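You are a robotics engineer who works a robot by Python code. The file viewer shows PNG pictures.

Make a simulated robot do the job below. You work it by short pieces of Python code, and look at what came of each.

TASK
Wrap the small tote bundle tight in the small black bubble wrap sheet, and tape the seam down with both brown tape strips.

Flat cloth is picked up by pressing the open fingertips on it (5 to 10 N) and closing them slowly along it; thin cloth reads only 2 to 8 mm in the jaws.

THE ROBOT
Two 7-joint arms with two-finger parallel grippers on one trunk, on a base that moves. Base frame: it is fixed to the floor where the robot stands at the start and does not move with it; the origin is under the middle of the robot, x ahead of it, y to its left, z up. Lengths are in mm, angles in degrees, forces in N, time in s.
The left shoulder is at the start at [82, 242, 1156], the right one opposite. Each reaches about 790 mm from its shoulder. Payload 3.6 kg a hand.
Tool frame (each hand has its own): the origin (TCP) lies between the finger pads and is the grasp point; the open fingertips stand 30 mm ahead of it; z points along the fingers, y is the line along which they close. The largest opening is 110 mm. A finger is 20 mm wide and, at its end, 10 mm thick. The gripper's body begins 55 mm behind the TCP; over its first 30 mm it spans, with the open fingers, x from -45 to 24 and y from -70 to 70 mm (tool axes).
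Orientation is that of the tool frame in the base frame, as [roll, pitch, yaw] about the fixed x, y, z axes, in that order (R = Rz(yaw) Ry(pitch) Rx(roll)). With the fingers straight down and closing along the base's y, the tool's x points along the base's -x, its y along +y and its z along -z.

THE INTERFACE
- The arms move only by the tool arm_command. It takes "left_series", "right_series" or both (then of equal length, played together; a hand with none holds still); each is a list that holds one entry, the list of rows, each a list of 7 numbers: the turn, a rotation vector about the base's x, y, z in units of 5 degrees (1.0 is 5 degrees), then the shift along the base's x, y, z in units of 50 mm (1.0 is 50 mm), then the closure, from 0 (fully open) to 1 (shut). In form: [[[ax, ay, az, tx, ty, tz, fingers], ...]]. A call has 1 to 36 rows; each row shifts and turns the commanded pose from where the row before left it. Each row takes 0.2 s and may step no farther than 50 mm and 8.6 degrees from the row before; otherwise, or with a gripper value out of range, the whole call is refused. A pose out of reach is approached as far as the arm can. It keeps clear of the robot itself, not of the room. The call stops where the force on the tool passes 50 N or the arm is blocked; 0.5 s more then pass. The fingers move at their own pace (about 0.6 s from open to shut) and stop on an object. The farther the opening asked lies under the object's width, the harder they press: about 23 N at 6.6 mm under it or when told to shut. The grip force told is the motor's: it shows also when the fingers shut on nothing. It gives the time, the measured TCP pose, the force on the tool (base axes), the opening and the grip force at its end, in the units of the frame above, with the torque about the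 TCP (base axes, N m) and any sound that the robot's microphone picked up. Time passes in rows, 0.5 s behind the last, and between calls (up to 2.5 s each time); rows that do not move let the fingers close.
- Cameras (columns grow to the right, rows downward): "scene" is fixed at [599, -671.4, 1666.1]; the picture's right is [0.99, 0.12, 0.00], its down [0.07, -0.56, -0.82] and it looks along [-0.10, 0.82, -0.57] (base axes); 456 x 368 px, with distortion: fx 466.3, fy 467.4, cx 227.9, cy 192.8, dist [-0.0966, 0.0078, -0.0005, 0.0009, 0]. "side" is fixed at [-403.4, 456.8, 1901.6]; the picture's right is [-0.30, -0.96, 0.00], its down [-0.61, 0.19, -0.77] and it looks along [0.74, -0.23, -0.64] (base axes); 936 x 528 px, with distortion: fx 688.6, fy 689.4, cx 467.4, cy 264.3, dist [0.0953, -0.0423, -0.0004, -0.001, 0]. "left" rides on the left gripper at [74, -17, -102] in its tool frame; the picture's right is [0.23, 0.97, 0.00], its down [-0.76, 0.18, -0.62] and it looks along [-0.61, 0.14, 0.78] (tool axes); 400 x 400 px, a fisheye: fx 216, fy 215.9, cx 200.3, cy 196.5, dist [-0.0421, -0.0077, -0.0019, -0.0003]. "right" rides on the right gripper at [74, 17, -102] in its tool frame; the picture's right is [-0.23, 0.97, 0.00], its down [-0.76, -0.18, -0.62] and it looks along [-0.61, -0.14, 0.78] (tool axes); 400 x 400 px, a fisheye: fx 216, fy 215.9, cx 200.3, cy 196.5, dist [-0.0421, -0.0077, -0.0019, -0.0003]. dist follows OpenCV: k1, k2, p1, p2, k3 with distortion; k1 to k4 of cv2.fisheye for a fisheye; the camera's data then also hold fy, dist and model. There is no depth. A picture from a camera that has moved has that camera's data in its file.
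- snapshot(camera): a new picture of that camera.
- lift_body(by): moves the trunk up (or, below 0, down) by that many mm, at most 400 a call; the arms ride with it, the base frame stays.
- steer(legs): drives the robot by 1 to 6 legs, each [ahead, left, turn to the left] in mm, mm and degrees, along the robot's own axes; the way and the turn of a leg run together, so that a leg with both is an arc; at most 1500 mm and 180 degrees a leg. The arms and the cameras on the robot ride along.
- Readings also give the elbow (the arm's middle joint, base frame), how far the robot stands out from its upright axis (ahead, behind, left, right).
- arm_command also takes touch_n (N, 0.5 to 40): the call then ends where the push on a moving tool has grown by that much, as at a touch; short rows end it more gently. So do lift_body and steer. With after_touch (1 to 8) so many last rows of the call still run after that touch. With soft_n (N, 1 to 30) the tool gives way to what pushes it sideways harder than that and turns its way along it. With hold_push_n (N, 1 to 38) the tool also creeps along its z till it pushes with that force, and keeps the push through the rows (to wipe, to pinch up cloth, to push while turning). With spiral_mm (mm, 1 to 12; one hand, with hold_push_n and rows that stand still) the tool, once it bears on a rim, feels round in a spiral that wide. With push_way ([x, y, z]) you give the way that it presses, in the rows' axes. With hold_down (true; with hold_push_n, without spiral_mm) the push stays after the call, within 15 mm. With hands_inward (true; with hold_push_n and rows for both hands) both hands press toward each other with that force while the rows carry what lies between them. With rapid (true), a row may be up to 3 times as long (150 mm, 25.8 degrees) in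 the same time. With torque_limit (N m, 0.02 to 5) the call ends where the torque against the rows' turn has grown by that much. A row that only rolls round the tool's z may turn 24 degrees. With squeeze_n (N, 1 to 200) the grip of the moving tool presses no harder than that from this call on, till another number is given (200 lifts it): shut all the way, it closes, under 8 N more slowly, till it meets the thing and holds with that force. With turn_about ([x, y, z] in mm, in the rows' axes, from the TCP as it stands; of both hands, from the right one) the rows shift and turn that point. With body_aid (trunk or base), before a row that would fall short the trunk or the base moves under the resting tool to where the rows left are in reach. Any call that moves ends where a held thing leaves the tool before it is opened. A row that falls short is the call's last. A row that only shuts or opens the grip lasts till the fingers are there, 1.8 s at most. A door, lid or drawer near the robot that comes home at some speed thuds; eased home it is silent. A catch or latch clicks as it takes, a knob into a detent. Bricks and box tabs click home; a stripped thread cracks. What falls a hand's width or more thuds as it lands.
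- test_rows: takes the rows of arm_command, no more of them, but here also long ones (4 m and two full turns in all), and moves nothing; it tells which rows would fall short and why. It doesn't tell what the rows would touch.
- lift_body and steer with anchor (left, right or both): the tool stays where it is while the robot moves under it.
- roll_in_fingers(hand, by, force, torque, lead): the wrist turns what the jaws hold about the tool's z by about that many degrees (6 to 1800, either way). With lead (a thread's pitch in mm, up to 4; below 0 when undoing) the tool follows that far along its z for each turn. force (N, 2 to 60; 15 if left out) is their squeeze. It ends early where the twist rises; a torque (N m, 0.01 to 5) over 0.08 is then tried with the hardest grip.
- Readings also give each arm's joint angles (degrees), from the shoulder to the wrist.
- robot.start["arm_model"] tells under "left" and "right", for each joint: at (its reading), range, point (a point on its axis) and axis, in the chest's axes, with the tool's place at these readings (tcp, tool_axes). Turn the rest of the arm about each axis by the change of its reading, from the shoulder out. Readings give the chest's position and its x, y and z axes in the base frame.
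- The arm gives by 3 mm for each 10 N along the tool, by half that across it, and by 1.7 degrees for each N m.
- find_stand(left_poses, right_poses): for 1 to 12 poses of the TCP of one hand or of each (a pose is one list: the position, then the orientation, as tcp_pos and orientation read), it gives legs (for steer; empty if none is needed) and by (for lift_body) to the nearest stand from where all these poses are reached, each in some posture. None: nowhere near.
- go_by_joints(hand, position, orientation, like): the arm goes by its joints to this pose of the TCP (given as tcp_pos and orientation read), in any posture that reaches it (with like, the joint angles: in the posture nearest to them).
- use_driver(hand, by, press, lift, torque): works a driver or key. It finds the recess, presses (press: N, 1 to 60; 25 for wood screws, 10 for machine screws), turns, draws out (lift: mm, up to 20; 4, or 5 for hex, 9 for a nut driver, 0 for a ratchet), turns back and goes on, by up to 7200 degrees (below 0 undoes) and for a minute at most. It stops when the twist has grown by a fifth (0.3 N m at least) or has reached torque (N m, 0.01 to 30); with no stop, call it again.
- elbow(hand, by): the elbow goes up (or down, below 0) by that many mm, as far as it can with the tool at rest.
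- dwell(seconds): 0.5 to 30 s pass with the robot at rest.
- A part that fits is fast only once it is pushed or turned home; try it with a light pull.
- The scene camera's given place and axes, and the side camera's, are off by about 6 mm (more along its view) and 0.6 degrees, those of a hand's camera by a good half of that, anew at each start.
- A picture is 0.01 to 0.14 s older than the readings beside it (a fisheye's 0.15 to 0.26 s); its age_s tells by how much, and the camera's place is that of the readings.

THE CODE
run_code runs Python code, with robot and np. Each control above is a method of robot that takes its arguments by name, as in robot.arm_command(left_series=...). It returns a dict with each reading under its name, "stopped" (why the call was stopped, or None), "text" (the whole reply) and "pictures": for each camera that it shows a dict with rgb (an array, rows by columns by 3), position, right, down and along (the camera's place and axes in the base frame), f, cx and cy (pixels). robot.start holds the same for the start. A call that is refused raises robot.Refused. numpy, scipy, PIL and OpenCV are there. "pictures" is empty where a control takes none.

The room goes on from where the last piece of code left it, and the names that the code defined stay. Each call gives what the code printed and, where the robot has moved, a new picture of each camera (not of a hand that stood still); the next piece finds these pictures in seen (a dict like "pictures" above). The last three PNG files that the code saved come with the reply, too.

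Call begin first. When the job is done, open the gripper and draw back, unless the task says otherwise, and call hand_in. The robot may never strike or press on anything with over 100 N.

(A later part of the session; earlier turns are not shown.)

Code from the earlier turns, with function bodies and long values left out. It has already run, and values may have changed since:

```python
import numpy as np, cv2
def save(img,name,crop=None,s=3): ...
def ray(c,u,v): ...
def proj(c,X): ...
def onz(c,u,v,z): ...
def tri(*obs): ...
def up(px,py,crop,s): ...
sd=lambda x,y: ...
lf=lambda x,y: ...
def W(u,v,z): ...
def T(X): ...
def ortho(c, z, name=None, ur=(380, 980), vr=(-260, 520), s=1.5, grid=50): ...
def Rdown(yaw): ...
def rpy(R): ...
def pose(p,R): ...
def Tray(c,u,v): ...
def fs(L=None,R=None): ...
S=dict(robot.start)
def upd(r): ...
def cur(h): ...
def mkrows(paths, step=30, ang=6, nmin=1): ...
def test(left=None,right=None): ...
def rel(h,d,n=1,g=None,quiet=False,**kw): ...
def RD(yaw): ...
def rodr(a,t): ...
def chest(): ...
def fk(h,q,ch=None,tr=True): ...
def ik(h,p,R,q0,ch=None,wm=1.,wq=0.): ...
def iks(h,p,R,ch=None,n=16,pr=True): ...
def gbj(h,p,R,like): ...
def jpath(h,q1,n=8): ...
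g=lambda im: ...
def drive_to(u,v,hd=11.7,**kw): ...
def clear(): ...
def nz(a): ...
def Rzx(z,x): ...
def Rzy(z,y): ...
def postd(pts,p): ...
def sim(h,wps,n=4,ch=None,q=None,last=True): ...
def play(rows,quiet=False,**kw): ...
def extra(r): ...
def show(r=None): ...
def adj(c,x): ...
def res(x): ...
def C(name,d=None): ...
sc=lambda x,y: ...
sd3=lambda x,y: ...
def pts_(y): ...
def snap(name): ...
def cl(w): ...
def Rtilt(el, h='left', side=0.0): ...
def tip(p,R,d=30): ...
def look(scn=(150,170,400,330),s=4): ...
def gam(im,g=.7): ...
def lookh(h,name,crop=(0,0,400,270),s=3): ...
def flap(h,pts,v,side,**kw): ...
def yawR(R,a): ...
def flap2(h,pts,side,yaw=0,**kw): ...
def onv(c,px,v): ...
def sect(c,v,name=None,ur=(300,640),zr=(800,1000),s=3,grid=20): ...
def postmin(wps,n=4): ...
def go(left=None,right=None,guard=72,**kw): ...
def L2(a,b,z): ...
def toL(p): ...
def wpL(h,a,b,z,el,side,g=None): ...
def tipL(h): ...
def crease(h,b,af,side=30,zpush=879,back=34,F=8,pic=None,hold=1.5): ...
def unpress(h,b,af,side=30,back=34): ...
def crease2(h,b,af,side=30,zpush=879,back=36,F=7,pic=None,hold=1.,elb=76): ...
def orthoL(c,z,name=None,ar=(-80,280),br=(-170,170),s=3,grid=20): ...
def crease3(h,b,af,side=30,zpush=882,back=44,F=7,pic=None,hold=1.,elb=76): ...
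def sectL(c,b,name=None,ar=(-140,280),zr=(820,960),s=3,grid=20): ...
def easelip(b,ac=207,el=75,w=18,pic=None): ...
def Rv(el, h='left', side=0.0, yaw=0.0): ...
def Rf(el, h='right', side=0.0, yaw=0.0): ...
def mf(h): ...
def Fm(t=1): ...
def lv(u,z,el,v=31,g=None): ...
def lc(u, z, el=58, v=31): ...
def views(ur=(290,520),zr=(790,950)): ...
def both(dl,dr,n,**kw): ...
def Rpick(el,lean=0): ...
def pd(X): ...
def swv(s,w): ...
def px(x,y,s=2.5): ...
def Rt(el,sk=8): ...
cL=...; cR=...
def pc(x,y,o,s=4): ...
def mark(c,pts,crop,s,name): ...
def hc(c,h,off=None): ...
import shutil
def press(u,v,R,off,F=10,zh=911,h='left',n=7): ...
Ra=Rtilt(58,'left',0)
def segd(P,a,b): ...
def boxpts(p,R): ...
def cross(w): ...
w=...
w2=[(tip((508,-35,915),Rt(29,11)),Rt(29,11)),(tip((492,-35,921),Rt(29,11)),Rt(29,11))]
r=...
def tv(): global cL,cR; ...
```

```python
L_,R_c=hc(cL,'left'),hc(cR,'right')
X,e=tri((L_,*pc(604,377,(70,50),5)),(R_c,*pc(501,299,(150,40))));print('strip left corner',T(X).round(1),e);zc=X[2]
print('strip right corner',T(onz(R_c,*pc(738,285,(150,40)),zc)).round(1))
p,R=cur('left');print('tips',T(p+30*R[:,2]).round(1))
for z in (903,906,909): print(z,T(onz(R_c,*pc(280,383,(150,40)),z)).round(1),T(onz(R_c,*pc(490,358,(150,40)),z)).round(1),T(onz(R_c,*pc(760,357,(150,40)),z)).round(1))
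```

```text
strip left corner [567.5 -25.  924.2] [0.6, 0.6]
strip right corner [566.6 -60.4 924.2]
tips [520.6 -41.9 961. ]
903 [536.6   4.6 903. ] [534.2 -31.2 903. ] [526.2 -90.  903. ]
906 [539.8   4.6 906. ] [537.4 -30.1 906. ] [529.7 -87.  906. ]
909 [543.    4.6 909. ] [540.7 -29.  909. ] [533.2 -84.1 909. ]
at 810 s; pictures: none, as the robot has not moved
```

```python
R2=Rt(30,11)
go(left=[(tip((524,-33.5,955),R2),R2),(tip((524,-33.5,940),R2),R2)],step=3,quiet=True);Fm(.5)
go(left=(tip((517,-33.5,931),R2),R2),step=2,quiet=True);Fm(.5);tv();shutil.copy('c.png','a.png')
go(left=(tip((513,-33.5,920),Rt(29,11)),Rt(29,11)),step=2,quiet=True);Fm(.5);tv()
```

```text
Ltip [524.  -34.  939.5] F [-0.1  0.4  0.3] | Rtip [523.4  22.7 908.9] F [-0.5 -0.9 11.2]
Ltip [516.  -33.7 930.8] F [ 0.3  0.5 -0.6] | Rtip [523.4  22.7 908.9] F [-0.3 -1.3 11.6]
Ltip [513.8 -34.6 920.5] F [-0.2  0.2  0.2] | Rtip [523.4  22.7 908.9] F [-0.9 -1.  11.6]
at 816 s; pictures: scene, left, side, a.png, b.png, c.png
```

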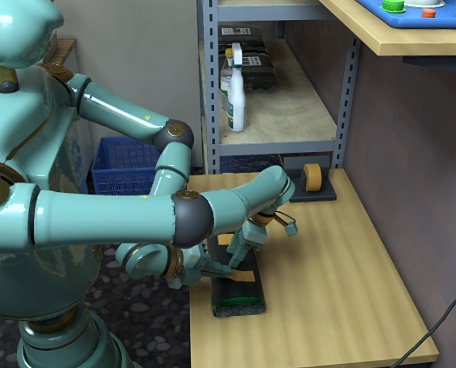

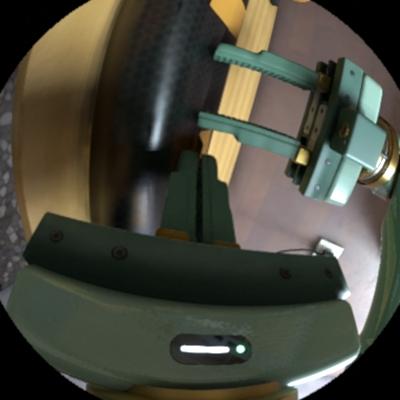

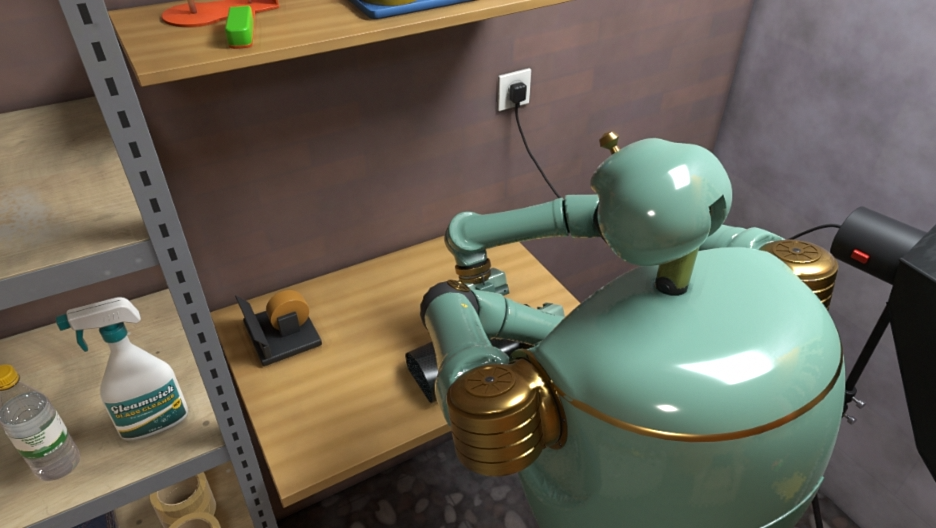

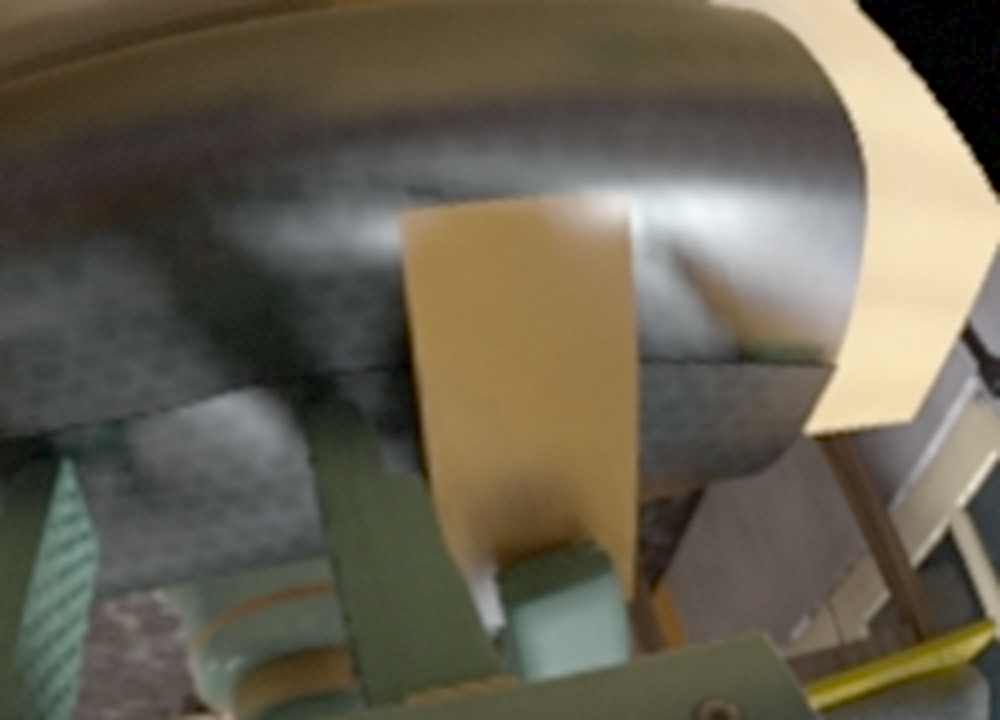

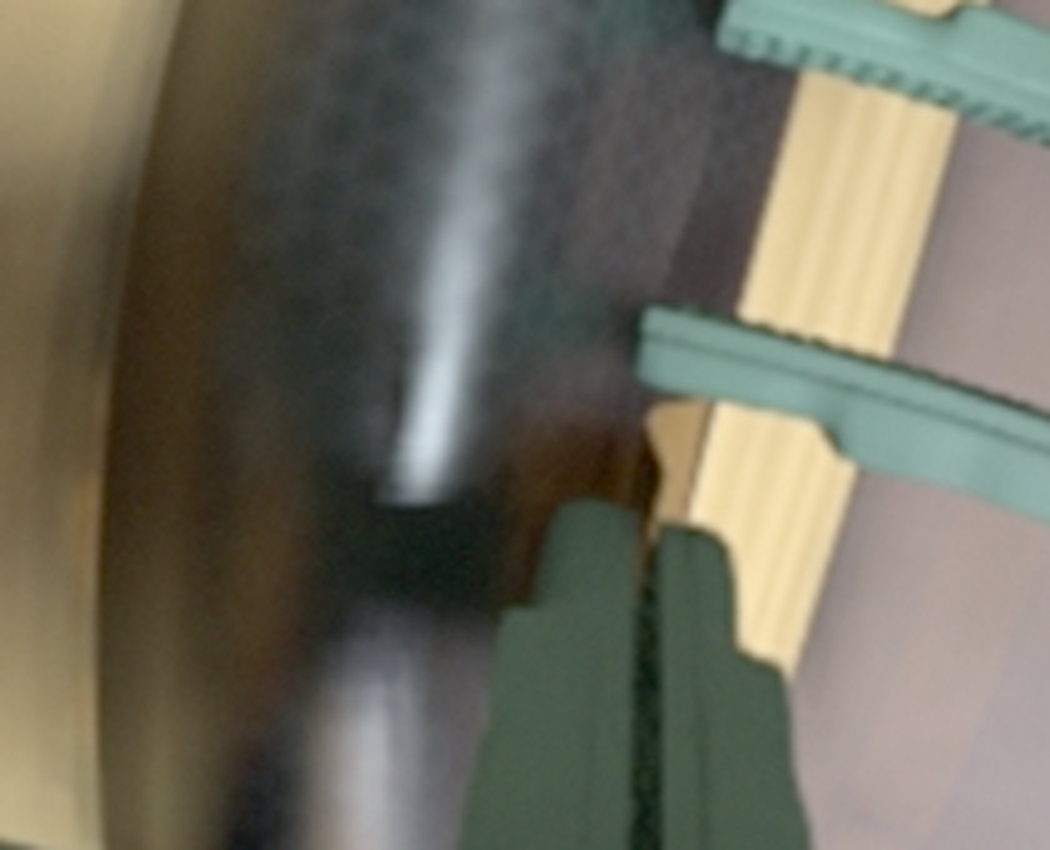

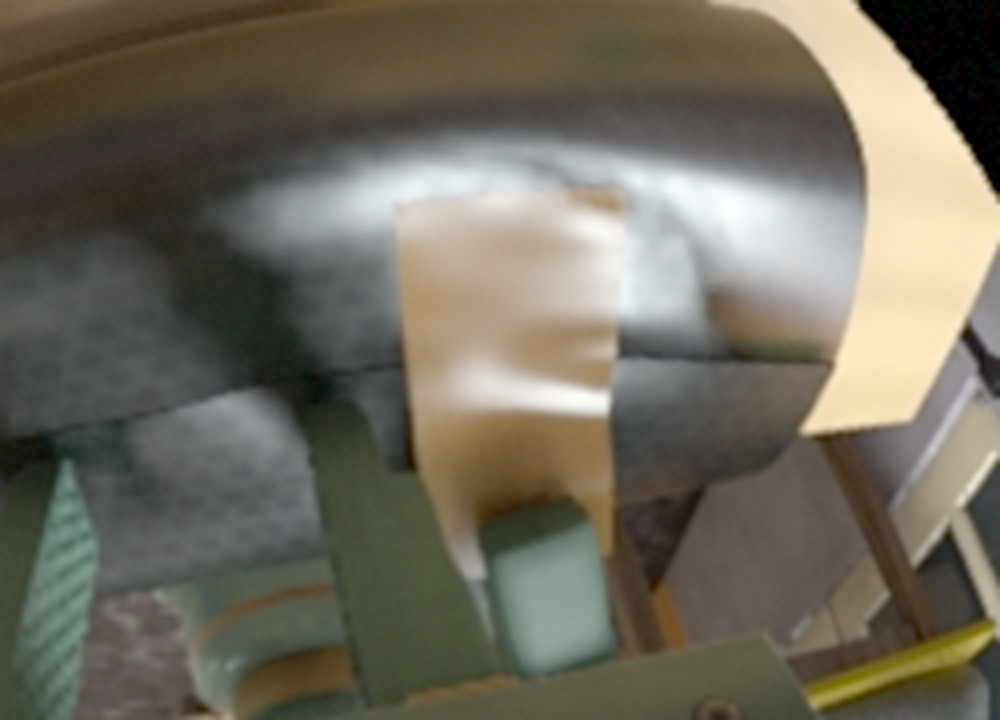

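```python
rel('left',(-3,0,-3),3,quiet=True);Fm(.5)
p,R=cur('left');d=T(R[:,1]*5)
rel('left',tuple(d),3,g=cl(11),quiet=True);rel('left',(0,0,0),2,quiet=True);Fm(.5);print(S['left_grip_width'])
rel('left',(-6,0,1),4,quiet=True);Fm(.5);tv();shutil.copy('c.png','a.png')
if abs(T(S['left_mean force'])[0])<2.5:
    r=rel('left',(-14,0,1),8,quiet=True);Fm(.5);tv()
```

```text
Ltip [511.  -31.5 916.3] F [ 0.2 -0.3 -0. ] | Rtip [523.3  22.7 908.9] F [-0.8 -1.3 11.8]
Ltip [513.6 -32.6 921.1] F [ 0.3 -0.2 -0.4] | Rtip [523.4  22.7 908.9] F [-0.8 -1.4 11.6]
10.7
Ltip [507.9 -33.1 923.5] F [ 1.8 -0.2 -0.6] | Rtip [523.3  22.7 908.9] F [-1.2 -1.7 11.6]
Ltip [492.1 -32.8 923.1] F [ 0.2 -0.2 -0.2] | Rtip [523.4  22.7 908.9] F [-0.4 -1.  11.4]
at 824 s; pictures: scene, left, side, a.png, b.png, c.png
```

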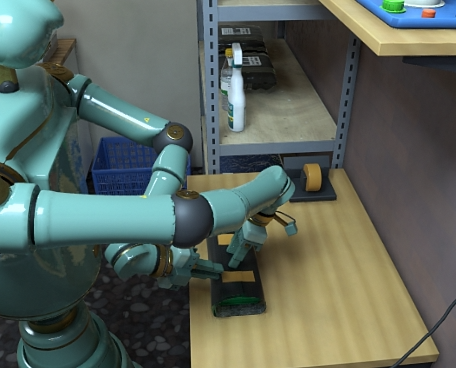

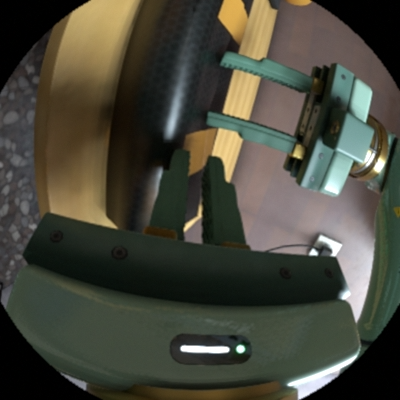

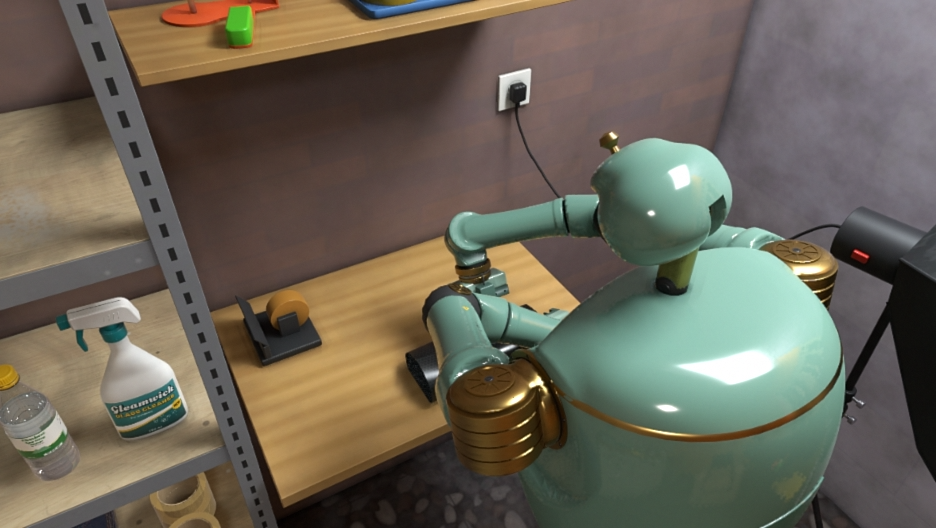

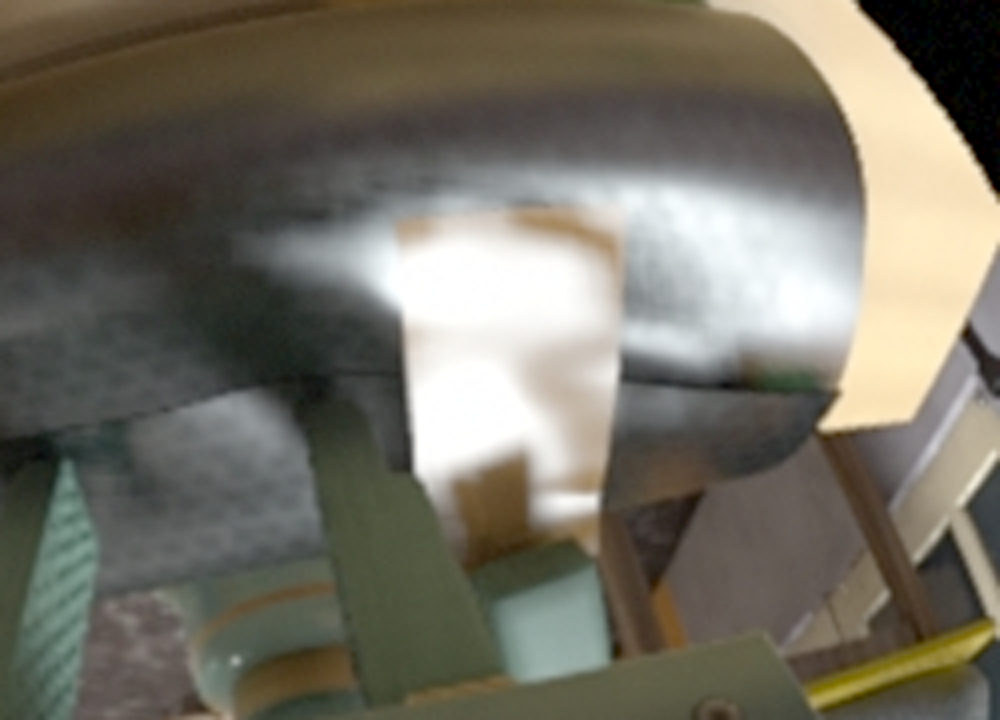

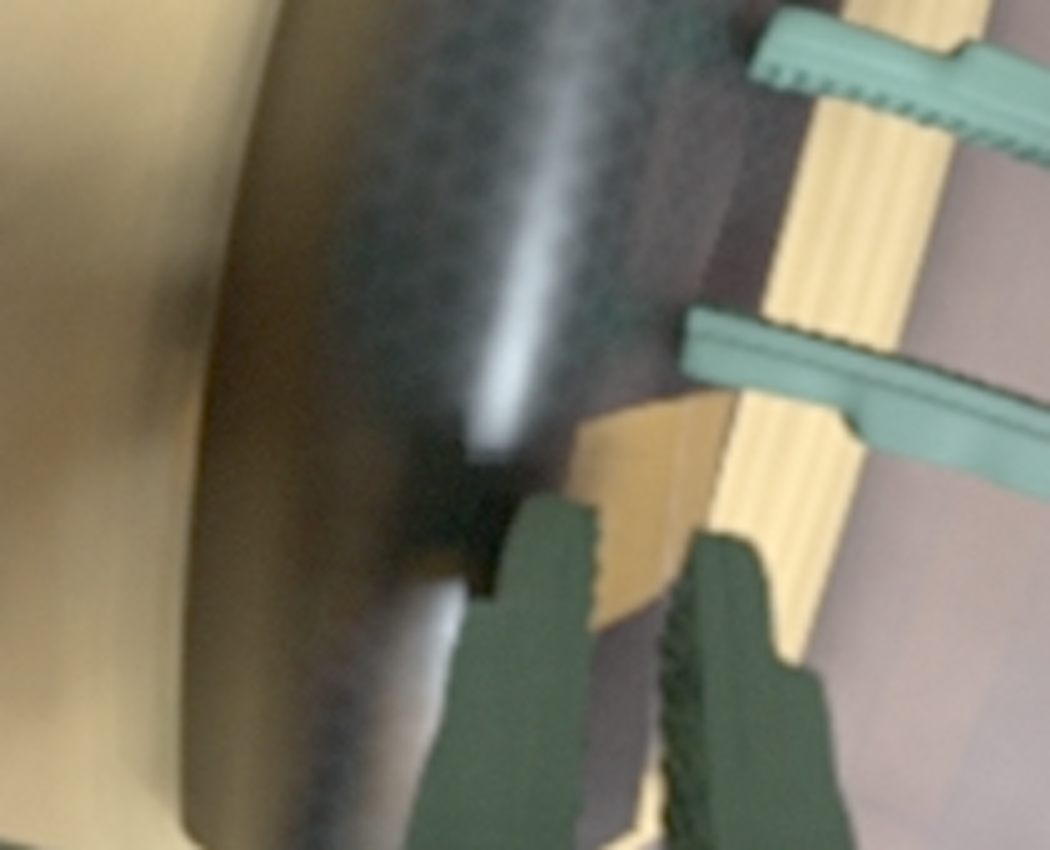

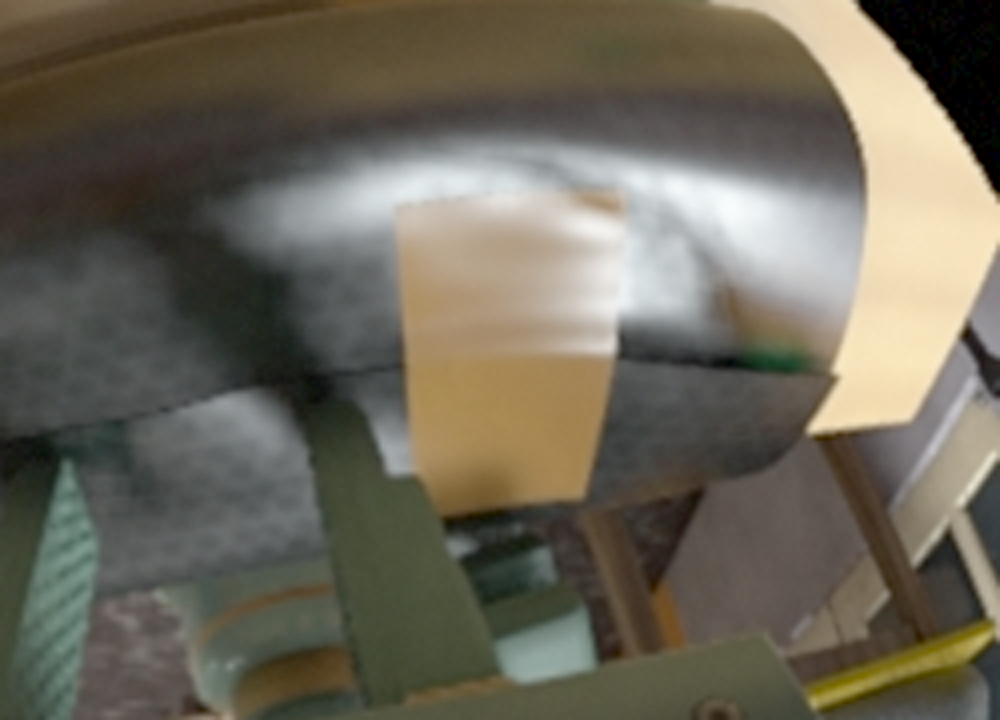

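```python
show()
tv()
```

```text
L [466.3 -38.7 937.4] z [ 0.86  0.2  -0.48] y [0.48 0.01 0.88] F [-0.3 -0.4 -0.1] w 10.7 gf 0.0 elb [ 400.  165. 1148.] q [  77  -12 -120   96   78 -143   92]
R [535.7  22.7 936.3] z [-0.41 -0.   -0.91] y [ 0. -1.  0.] F [-1.  -0.8 10.8] w 39.5 gf 0.2 elb [ 430. -181. 1196.] q [  86   -3 -106   50  145 -105  -96]
at 824 s; pictures: b.png, c.png
```

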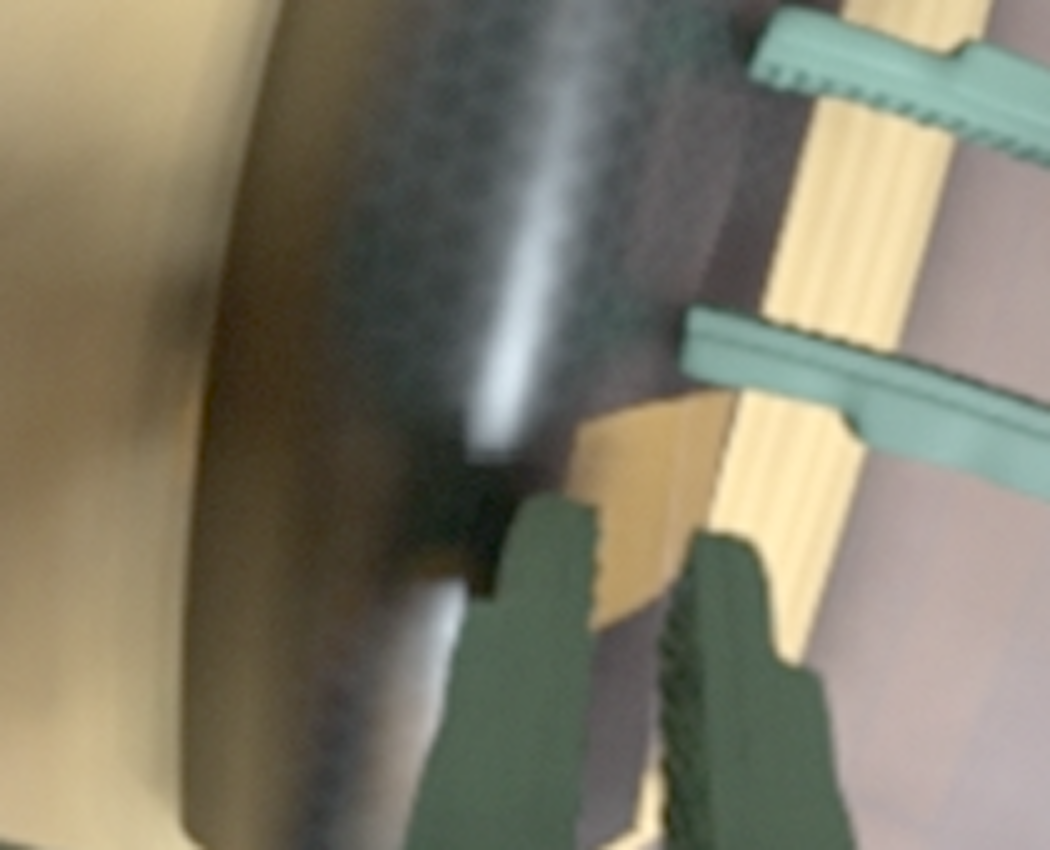

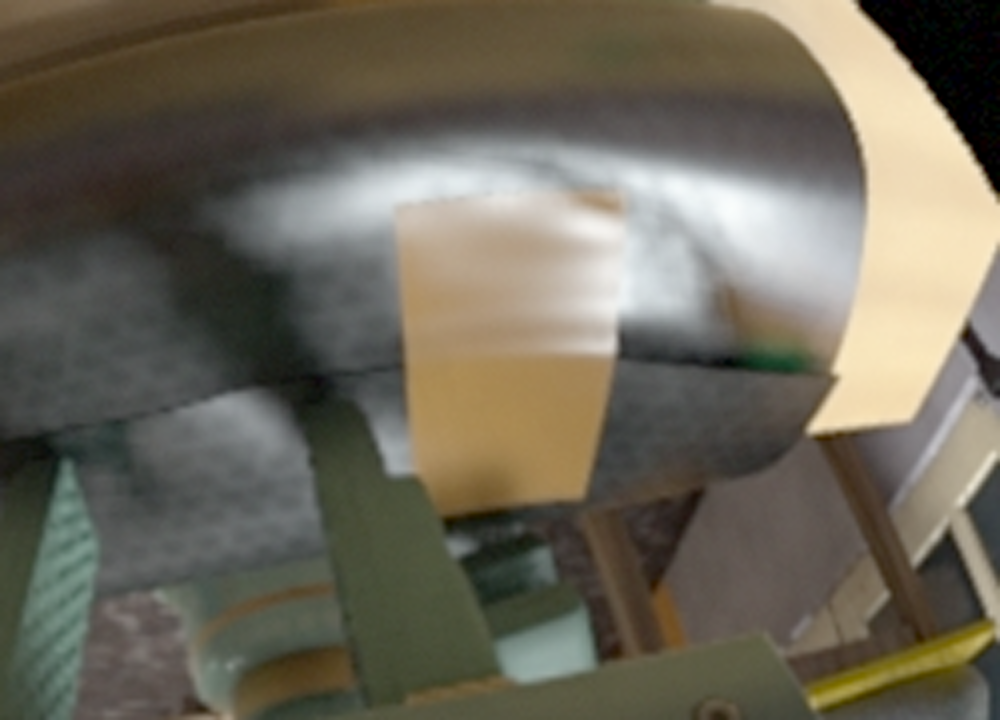

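```python
r=rel('left',(-3,0,12),2,quiet=True)
r=rel('left',(0,0,0),2,g=1.0,quiet=True)
show()
Rp=Rt(32,0);offp=np.array([-5.3,0,-8.5])
w=[(tip(tuple(np.array([u,v,z])-offp),Rp),Rp) for u,v,z in [(500,-34,925),(527,-42,916),(527,-42,902),(527,-27,902),(515,-27,902),(503,-42,900)]]
cross(w)
print(test(left=w)['text'][:400])
```

```text
L [464.2 -39.7 949.9] z [ 0.86  0.2  -0.48] y [0.48 0.01 0.88] F [-0.3  0.5  0.5] w 0.1 gf 18.0 elb [ 404.  171. 1156.] q [  78  -12 -119   98   81 -146   94]
R [535.7  22.7 936.3] z [-0.41 -0.   -0.91] y [ 0. -1.  0.] F [-0.9  0.1 11.6] w 39.5 gf 0.2 elb [ 430. -181. 1196.] q [  86   -3 -106   50  145 -105  -96]
[505. -34. 934.] forearm 81.0 upper 126.0 hand 58.0
[532. -42. 924.] forearm 74.0 upper 119.0 hand 36.0
[532. -42. 910.] forearm 85.0 upper 129.0 hand 29.0
[532. -27. 910.] forearm 87.0 upper 139.0 hand 23.0
[520. -27. 910.] forearm 93.0 upper 142.0 hand 34.0
[508. -42. 908.] forearm 100.0 upper 136.0 hand 48.0
every row is in reach
every row is in reach
at 825 s; pictures: scene, left, side
```

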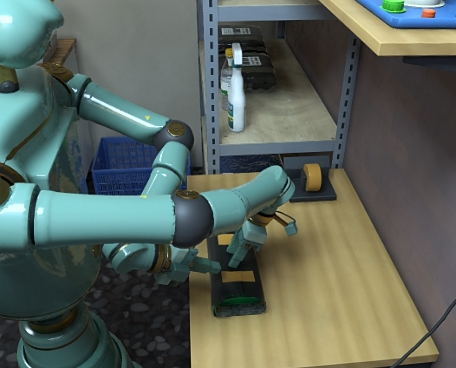

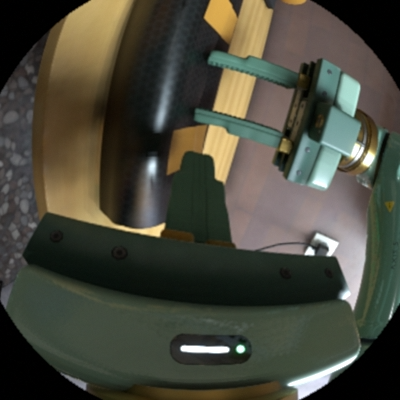

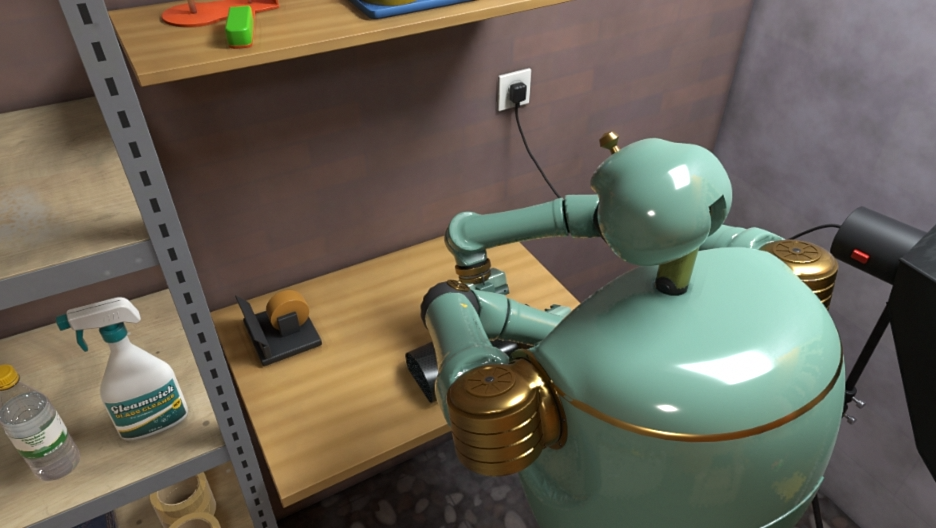

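```python
go(left=(tip(tuple(np.array([515,-40,924])-offp),Rp),Rp),step=10,quiet=True)
press(527,-41,Rp,offp,F=10,zh=916,n=9)
press(527,-28,Rp,offp,F=10,zh=914,n=8)
tv();Fm(.5)
```

```text
pressed [526.9 -40.5 902.6] [ 0.1 -0.  11.4] 
pressed [527.9 -28.1 904. ] [-1.2 -0.4 10.4] 
Ltip [532.8 -27.7 919.6] F [0.2 0.  0.2] | Rtip [523.5  22.7 908.9] F [-0.2 -1.3 11.5]
at 834 s; pictures: scene, left, side, b.png, c.png
```

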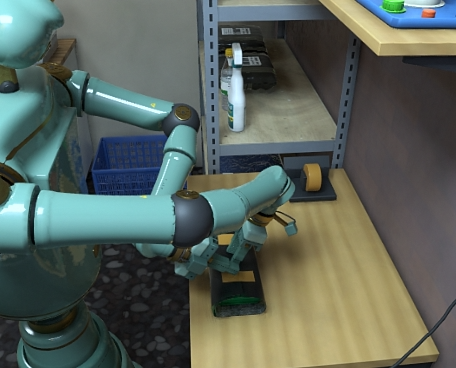

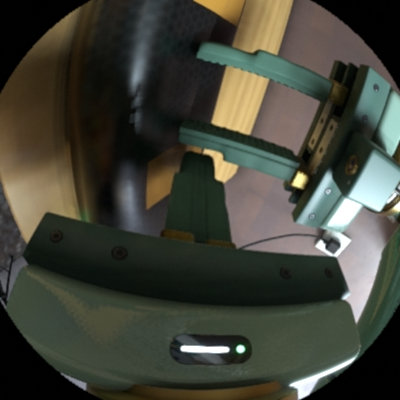

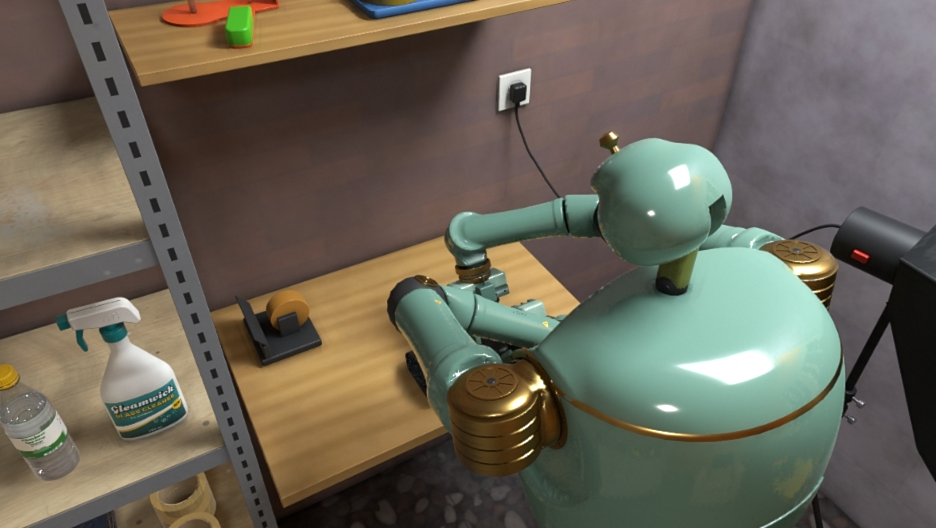

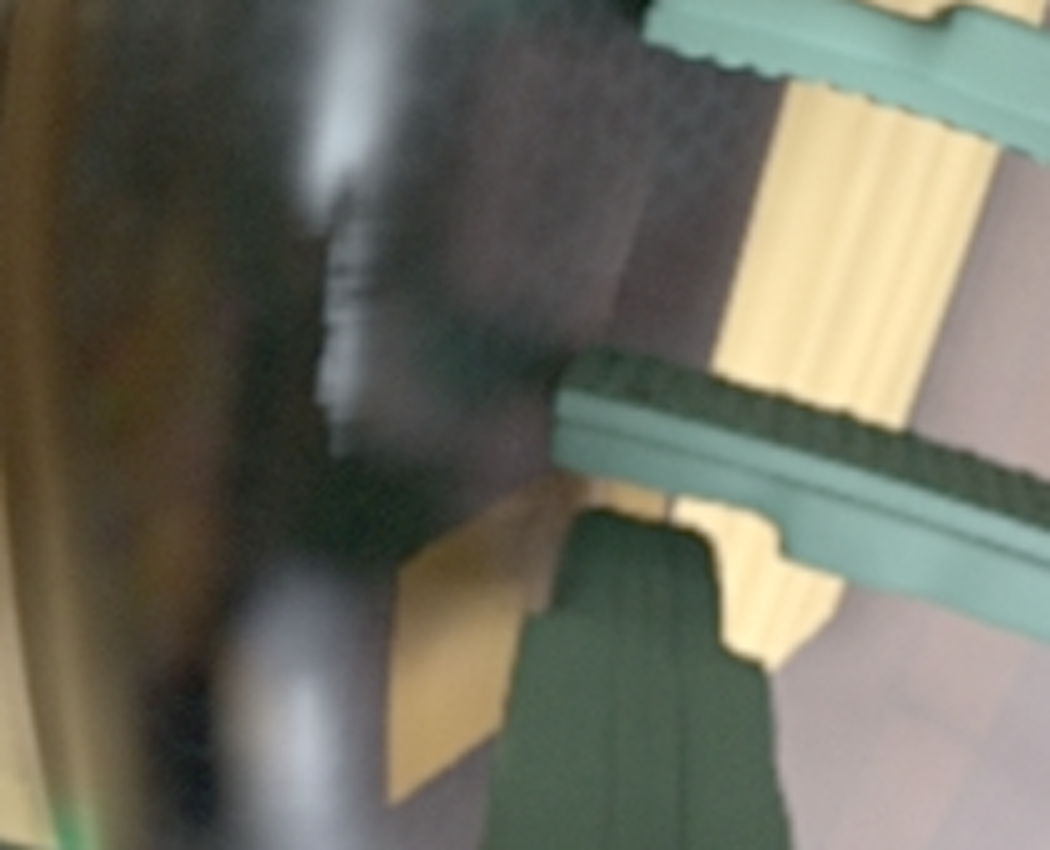

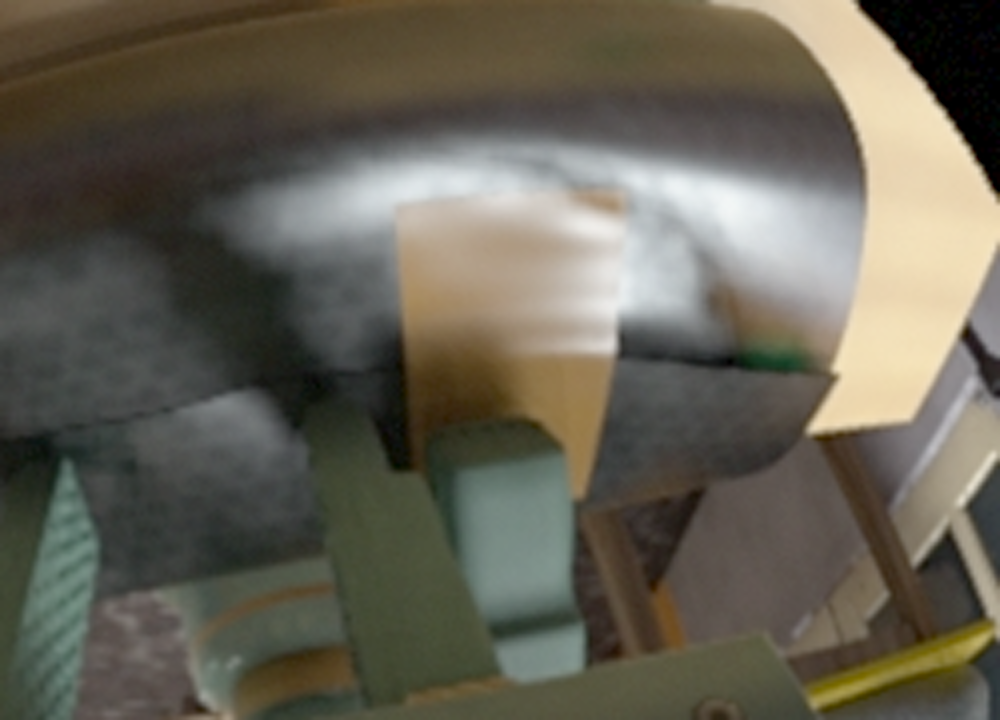

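```python
for u,v in [(515,-28),(515,-41),(504,-41),(504,-28)]:
    press(u,v,Rp,offp,F=10,zh=914,n=8)
go(left=(tip(tuple(np.array([518,-36,914])-offp),Rp),Rp),step=10,quiet=True)
r=rel('left',(0,0,0),8,hold_push_n=9,push_way=[0,0,-1],hold_down=True,quiet=True)
tv();Fm(.5)
```

```text
pressed [514.2 -28.3 904.9] [-1.3  1.5  9.2] 
pressed [513.6 -41.7 904.6] [1.5 1.7 9. ] 
pressed [505.  -41.8 903.6] [-1.3 -1.2 10.4] 
pressed [502.1 -28.3 903.6] [-1.5  0.7  9.8] 
Ltip [523.  -36.1 913.2] F [-0.7  1.7  9.9] | Rtip [523.2  22.5 908.8] F [ 0.2 -1.9 10.9]
at 850 s; pictures: scene, left, side, b.png, c.png
```

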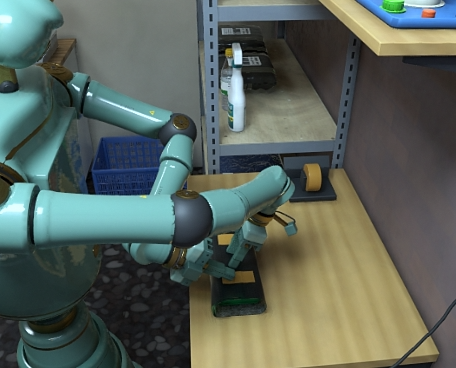

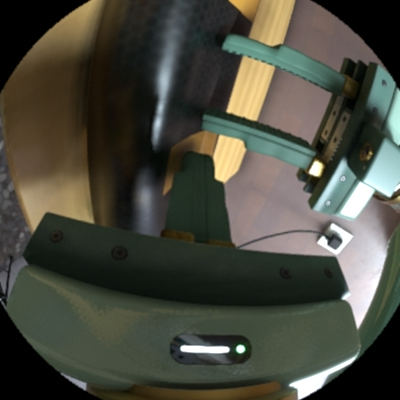

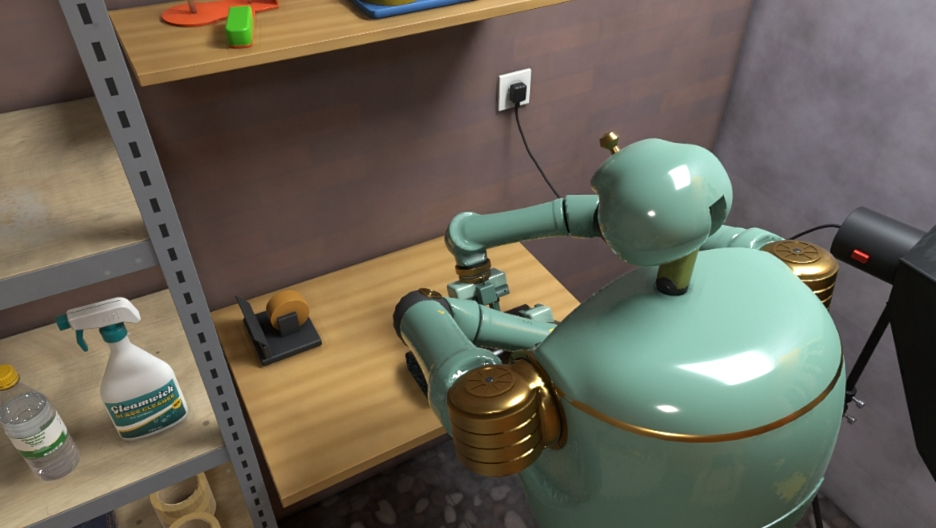

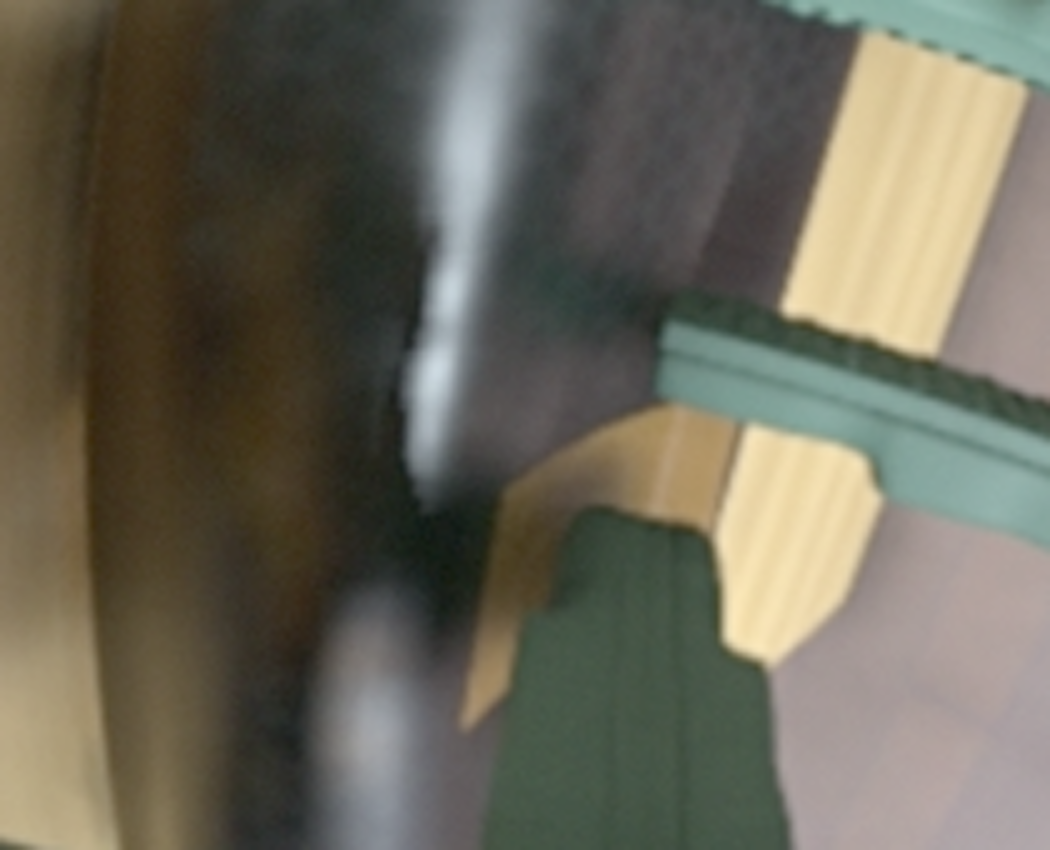

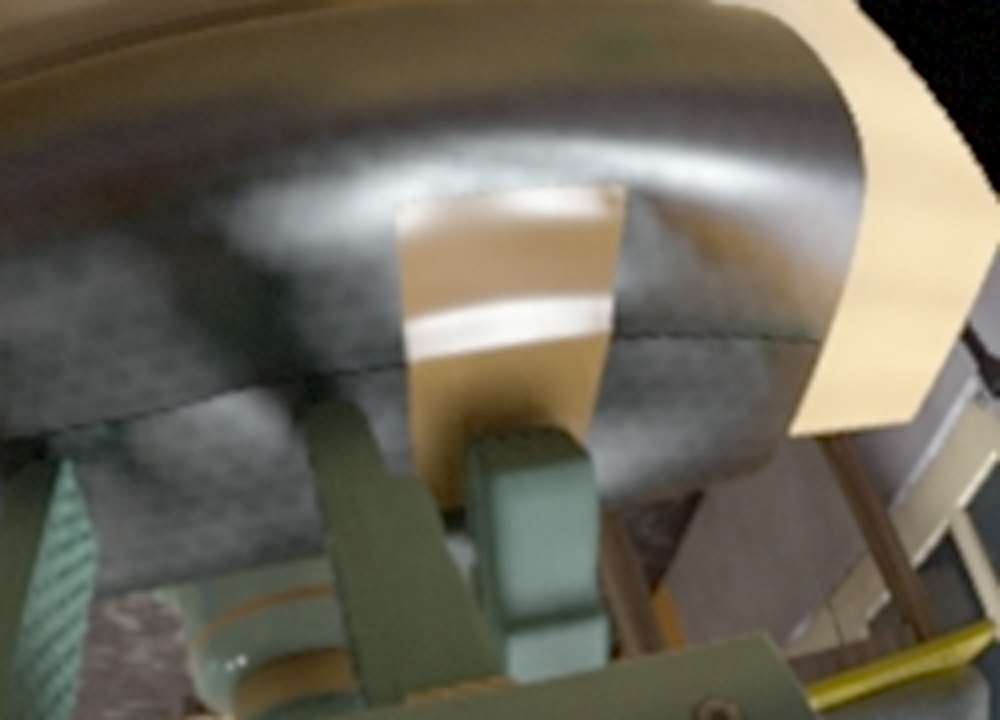

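```python
r=rel('left',(0,0,10),2,quiet=True)
go(left=(tip(tuple(np.array([511,-35,914])-offp),Rp),Rp),step=10,quiet=True)
r=rel('left',(0,0,0),8,hold_push_n=9,push_way=[0,0,-1],hold_down=True,quiet=True)
Fm(.5)
r=rel('right',(3,0,8),2,quiet=True)
r=rel('right',(12,0,16),2,quiet=True)
r=rel('right',(0,0,0),2,g=1.0,quiet=True)
Fm(.5);tv()
for el in (114,105,98,90):
    R=Rf(el);w=[(tip((u,v,z),R),R) for u,v,z in [(550,20,930),(550,-27,925),(548,-42,904),(562,-42,902),(562,-27,902)]]
    print(el,test(right=w)['text'][:200])
```

```text
Ltip [516.7 -32.9 913.5] F [-1.2  0.8  9. ] | Rtip [523.3  22.5 908.9] F [-0.  -0.9 10.6]
Ltip [516.9 -33.  913.4] F [-1.6  0.3  9.6] | Rtip [538.4  22.2 929.8] F [0.1 0.1 0.3]
every row is in reach
114 every row is in reach
every row is in reach
105 every row is in reach
every row is in reach
98 every row is in reach
every row is in reach
90 every row is in reach
at 856 s; pictures: scene, right, left, side, b.png, c.png
```

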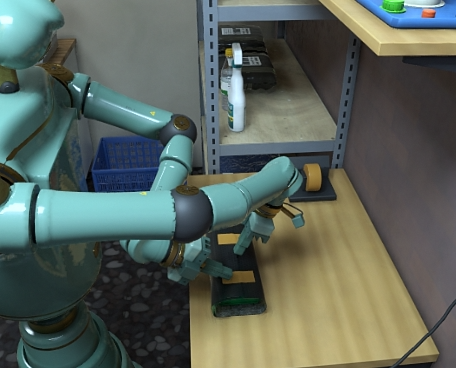

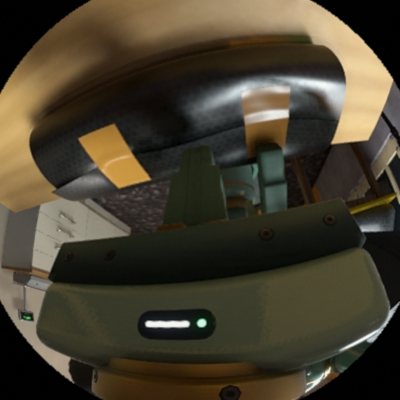

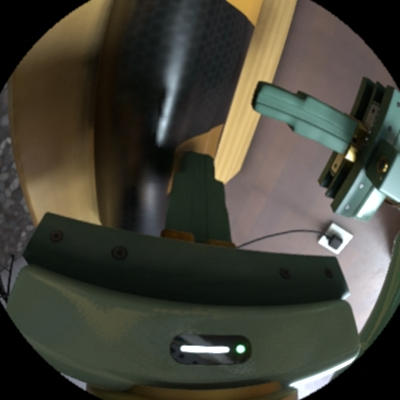

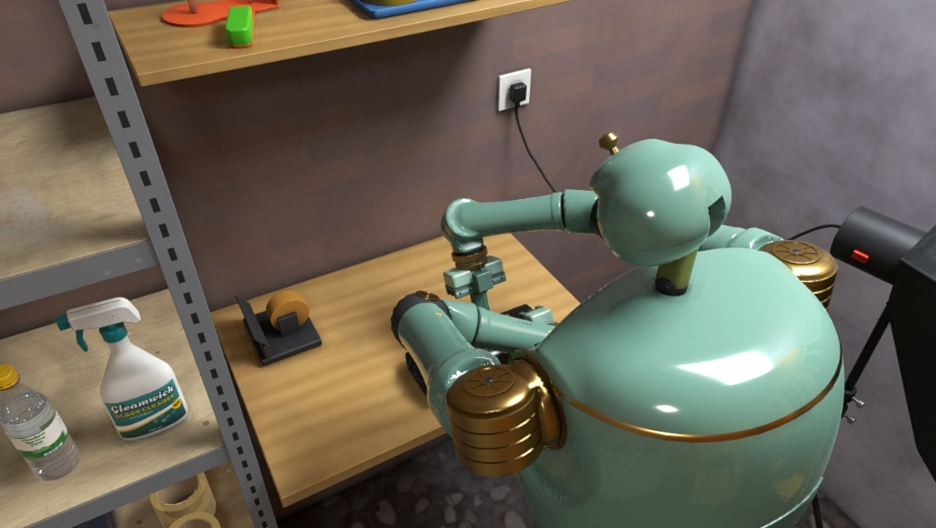

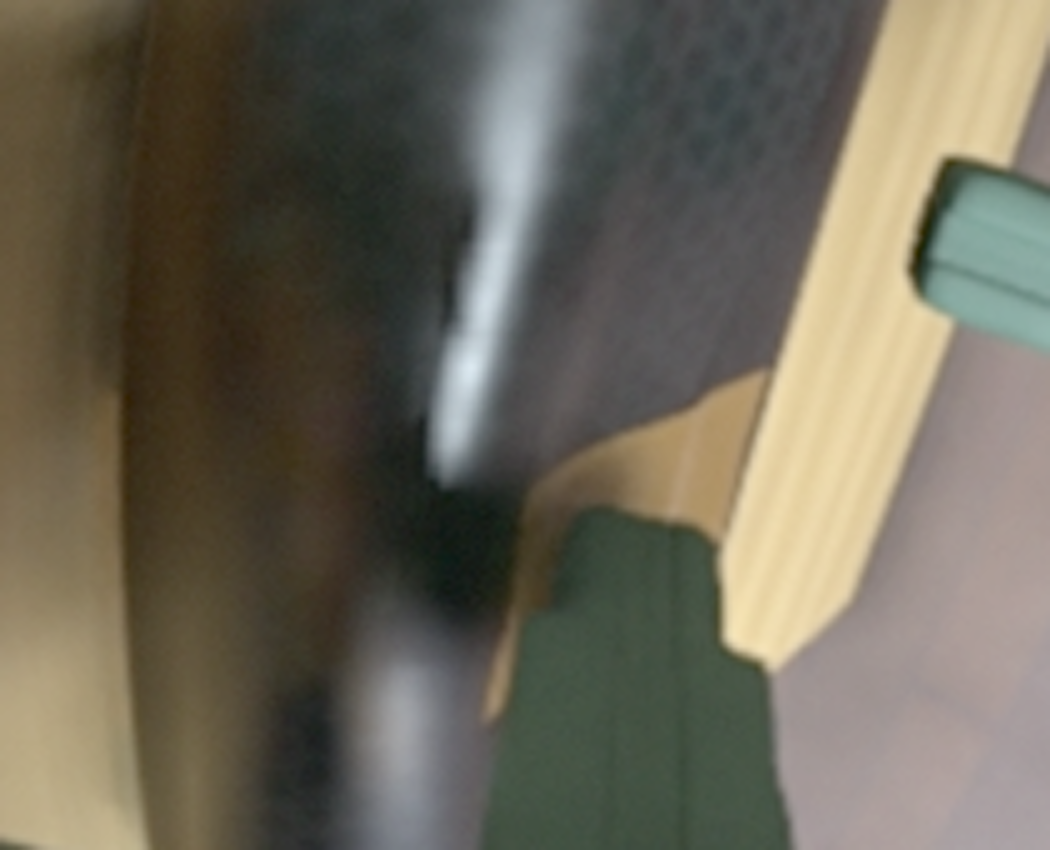

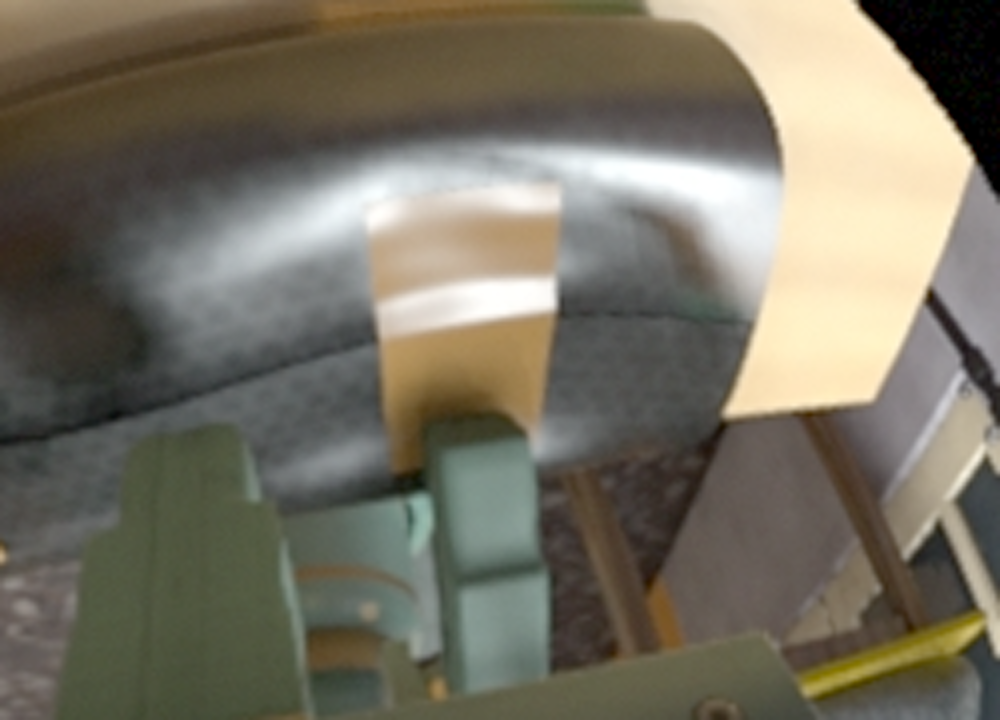

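```python
Rq=Rf(100);offq=10*T(Rq[:,0]);print(offq)
BL=boxpts(*cur('left'))
for u,v,z in [(552,20,930),(552,-27,925),(552,-42,903),(552,-27,903),(566,-42,902)]:
    P=boxpts(tip(tuple(np.array([u,v,z])-offq),Rq),Rq);print(u,v,z,np.linalg.norm(P[:,None]-BL[None],axis=2).min().round())
go(right=[(tip(tuple(np.array([556,20,930])-offq),Rq),Rq),(tip(tuple(np.array([554,-27,924])-offq),Rq),Rq)],step=12,quiet=True)
show();Fm(.5);tv()
```

```text
[10.  0. -2.]
552 20 930 32.0
552 -27 925 31.0
552 -42 903 37.0
552 -27 903 37.0
566 -42 902 50.0
L [491.3 -32.9 929.4] z [ 0.85  0.   -0.53] y [ 0.53 -0.    0.85] F [-1.  -0.4 10. ] w 0.1 gf 17.9 elb [ 412.  219. 1146.] q [  77   -3 -118  102   54 -120   72]
R [549.1 -28.2 953.2] z [-0.17  0.   -0.98] y [ 0.   -1.   -0.01] F [-1.  -0.8 -0.4] w 0.0 gf 18.0 elb [ 431. -266. 1218.] q [  90   13 -103   75  126  -95  -90]
Ltip [516.9 -33.1 913.5] F [-1.4  0.7  9.5] | Rtip [544.  -28.3 923.9] F [-0.  -0.1  0.2]
at 859 s; pictures: scene, right, side, b.png, c.png
```

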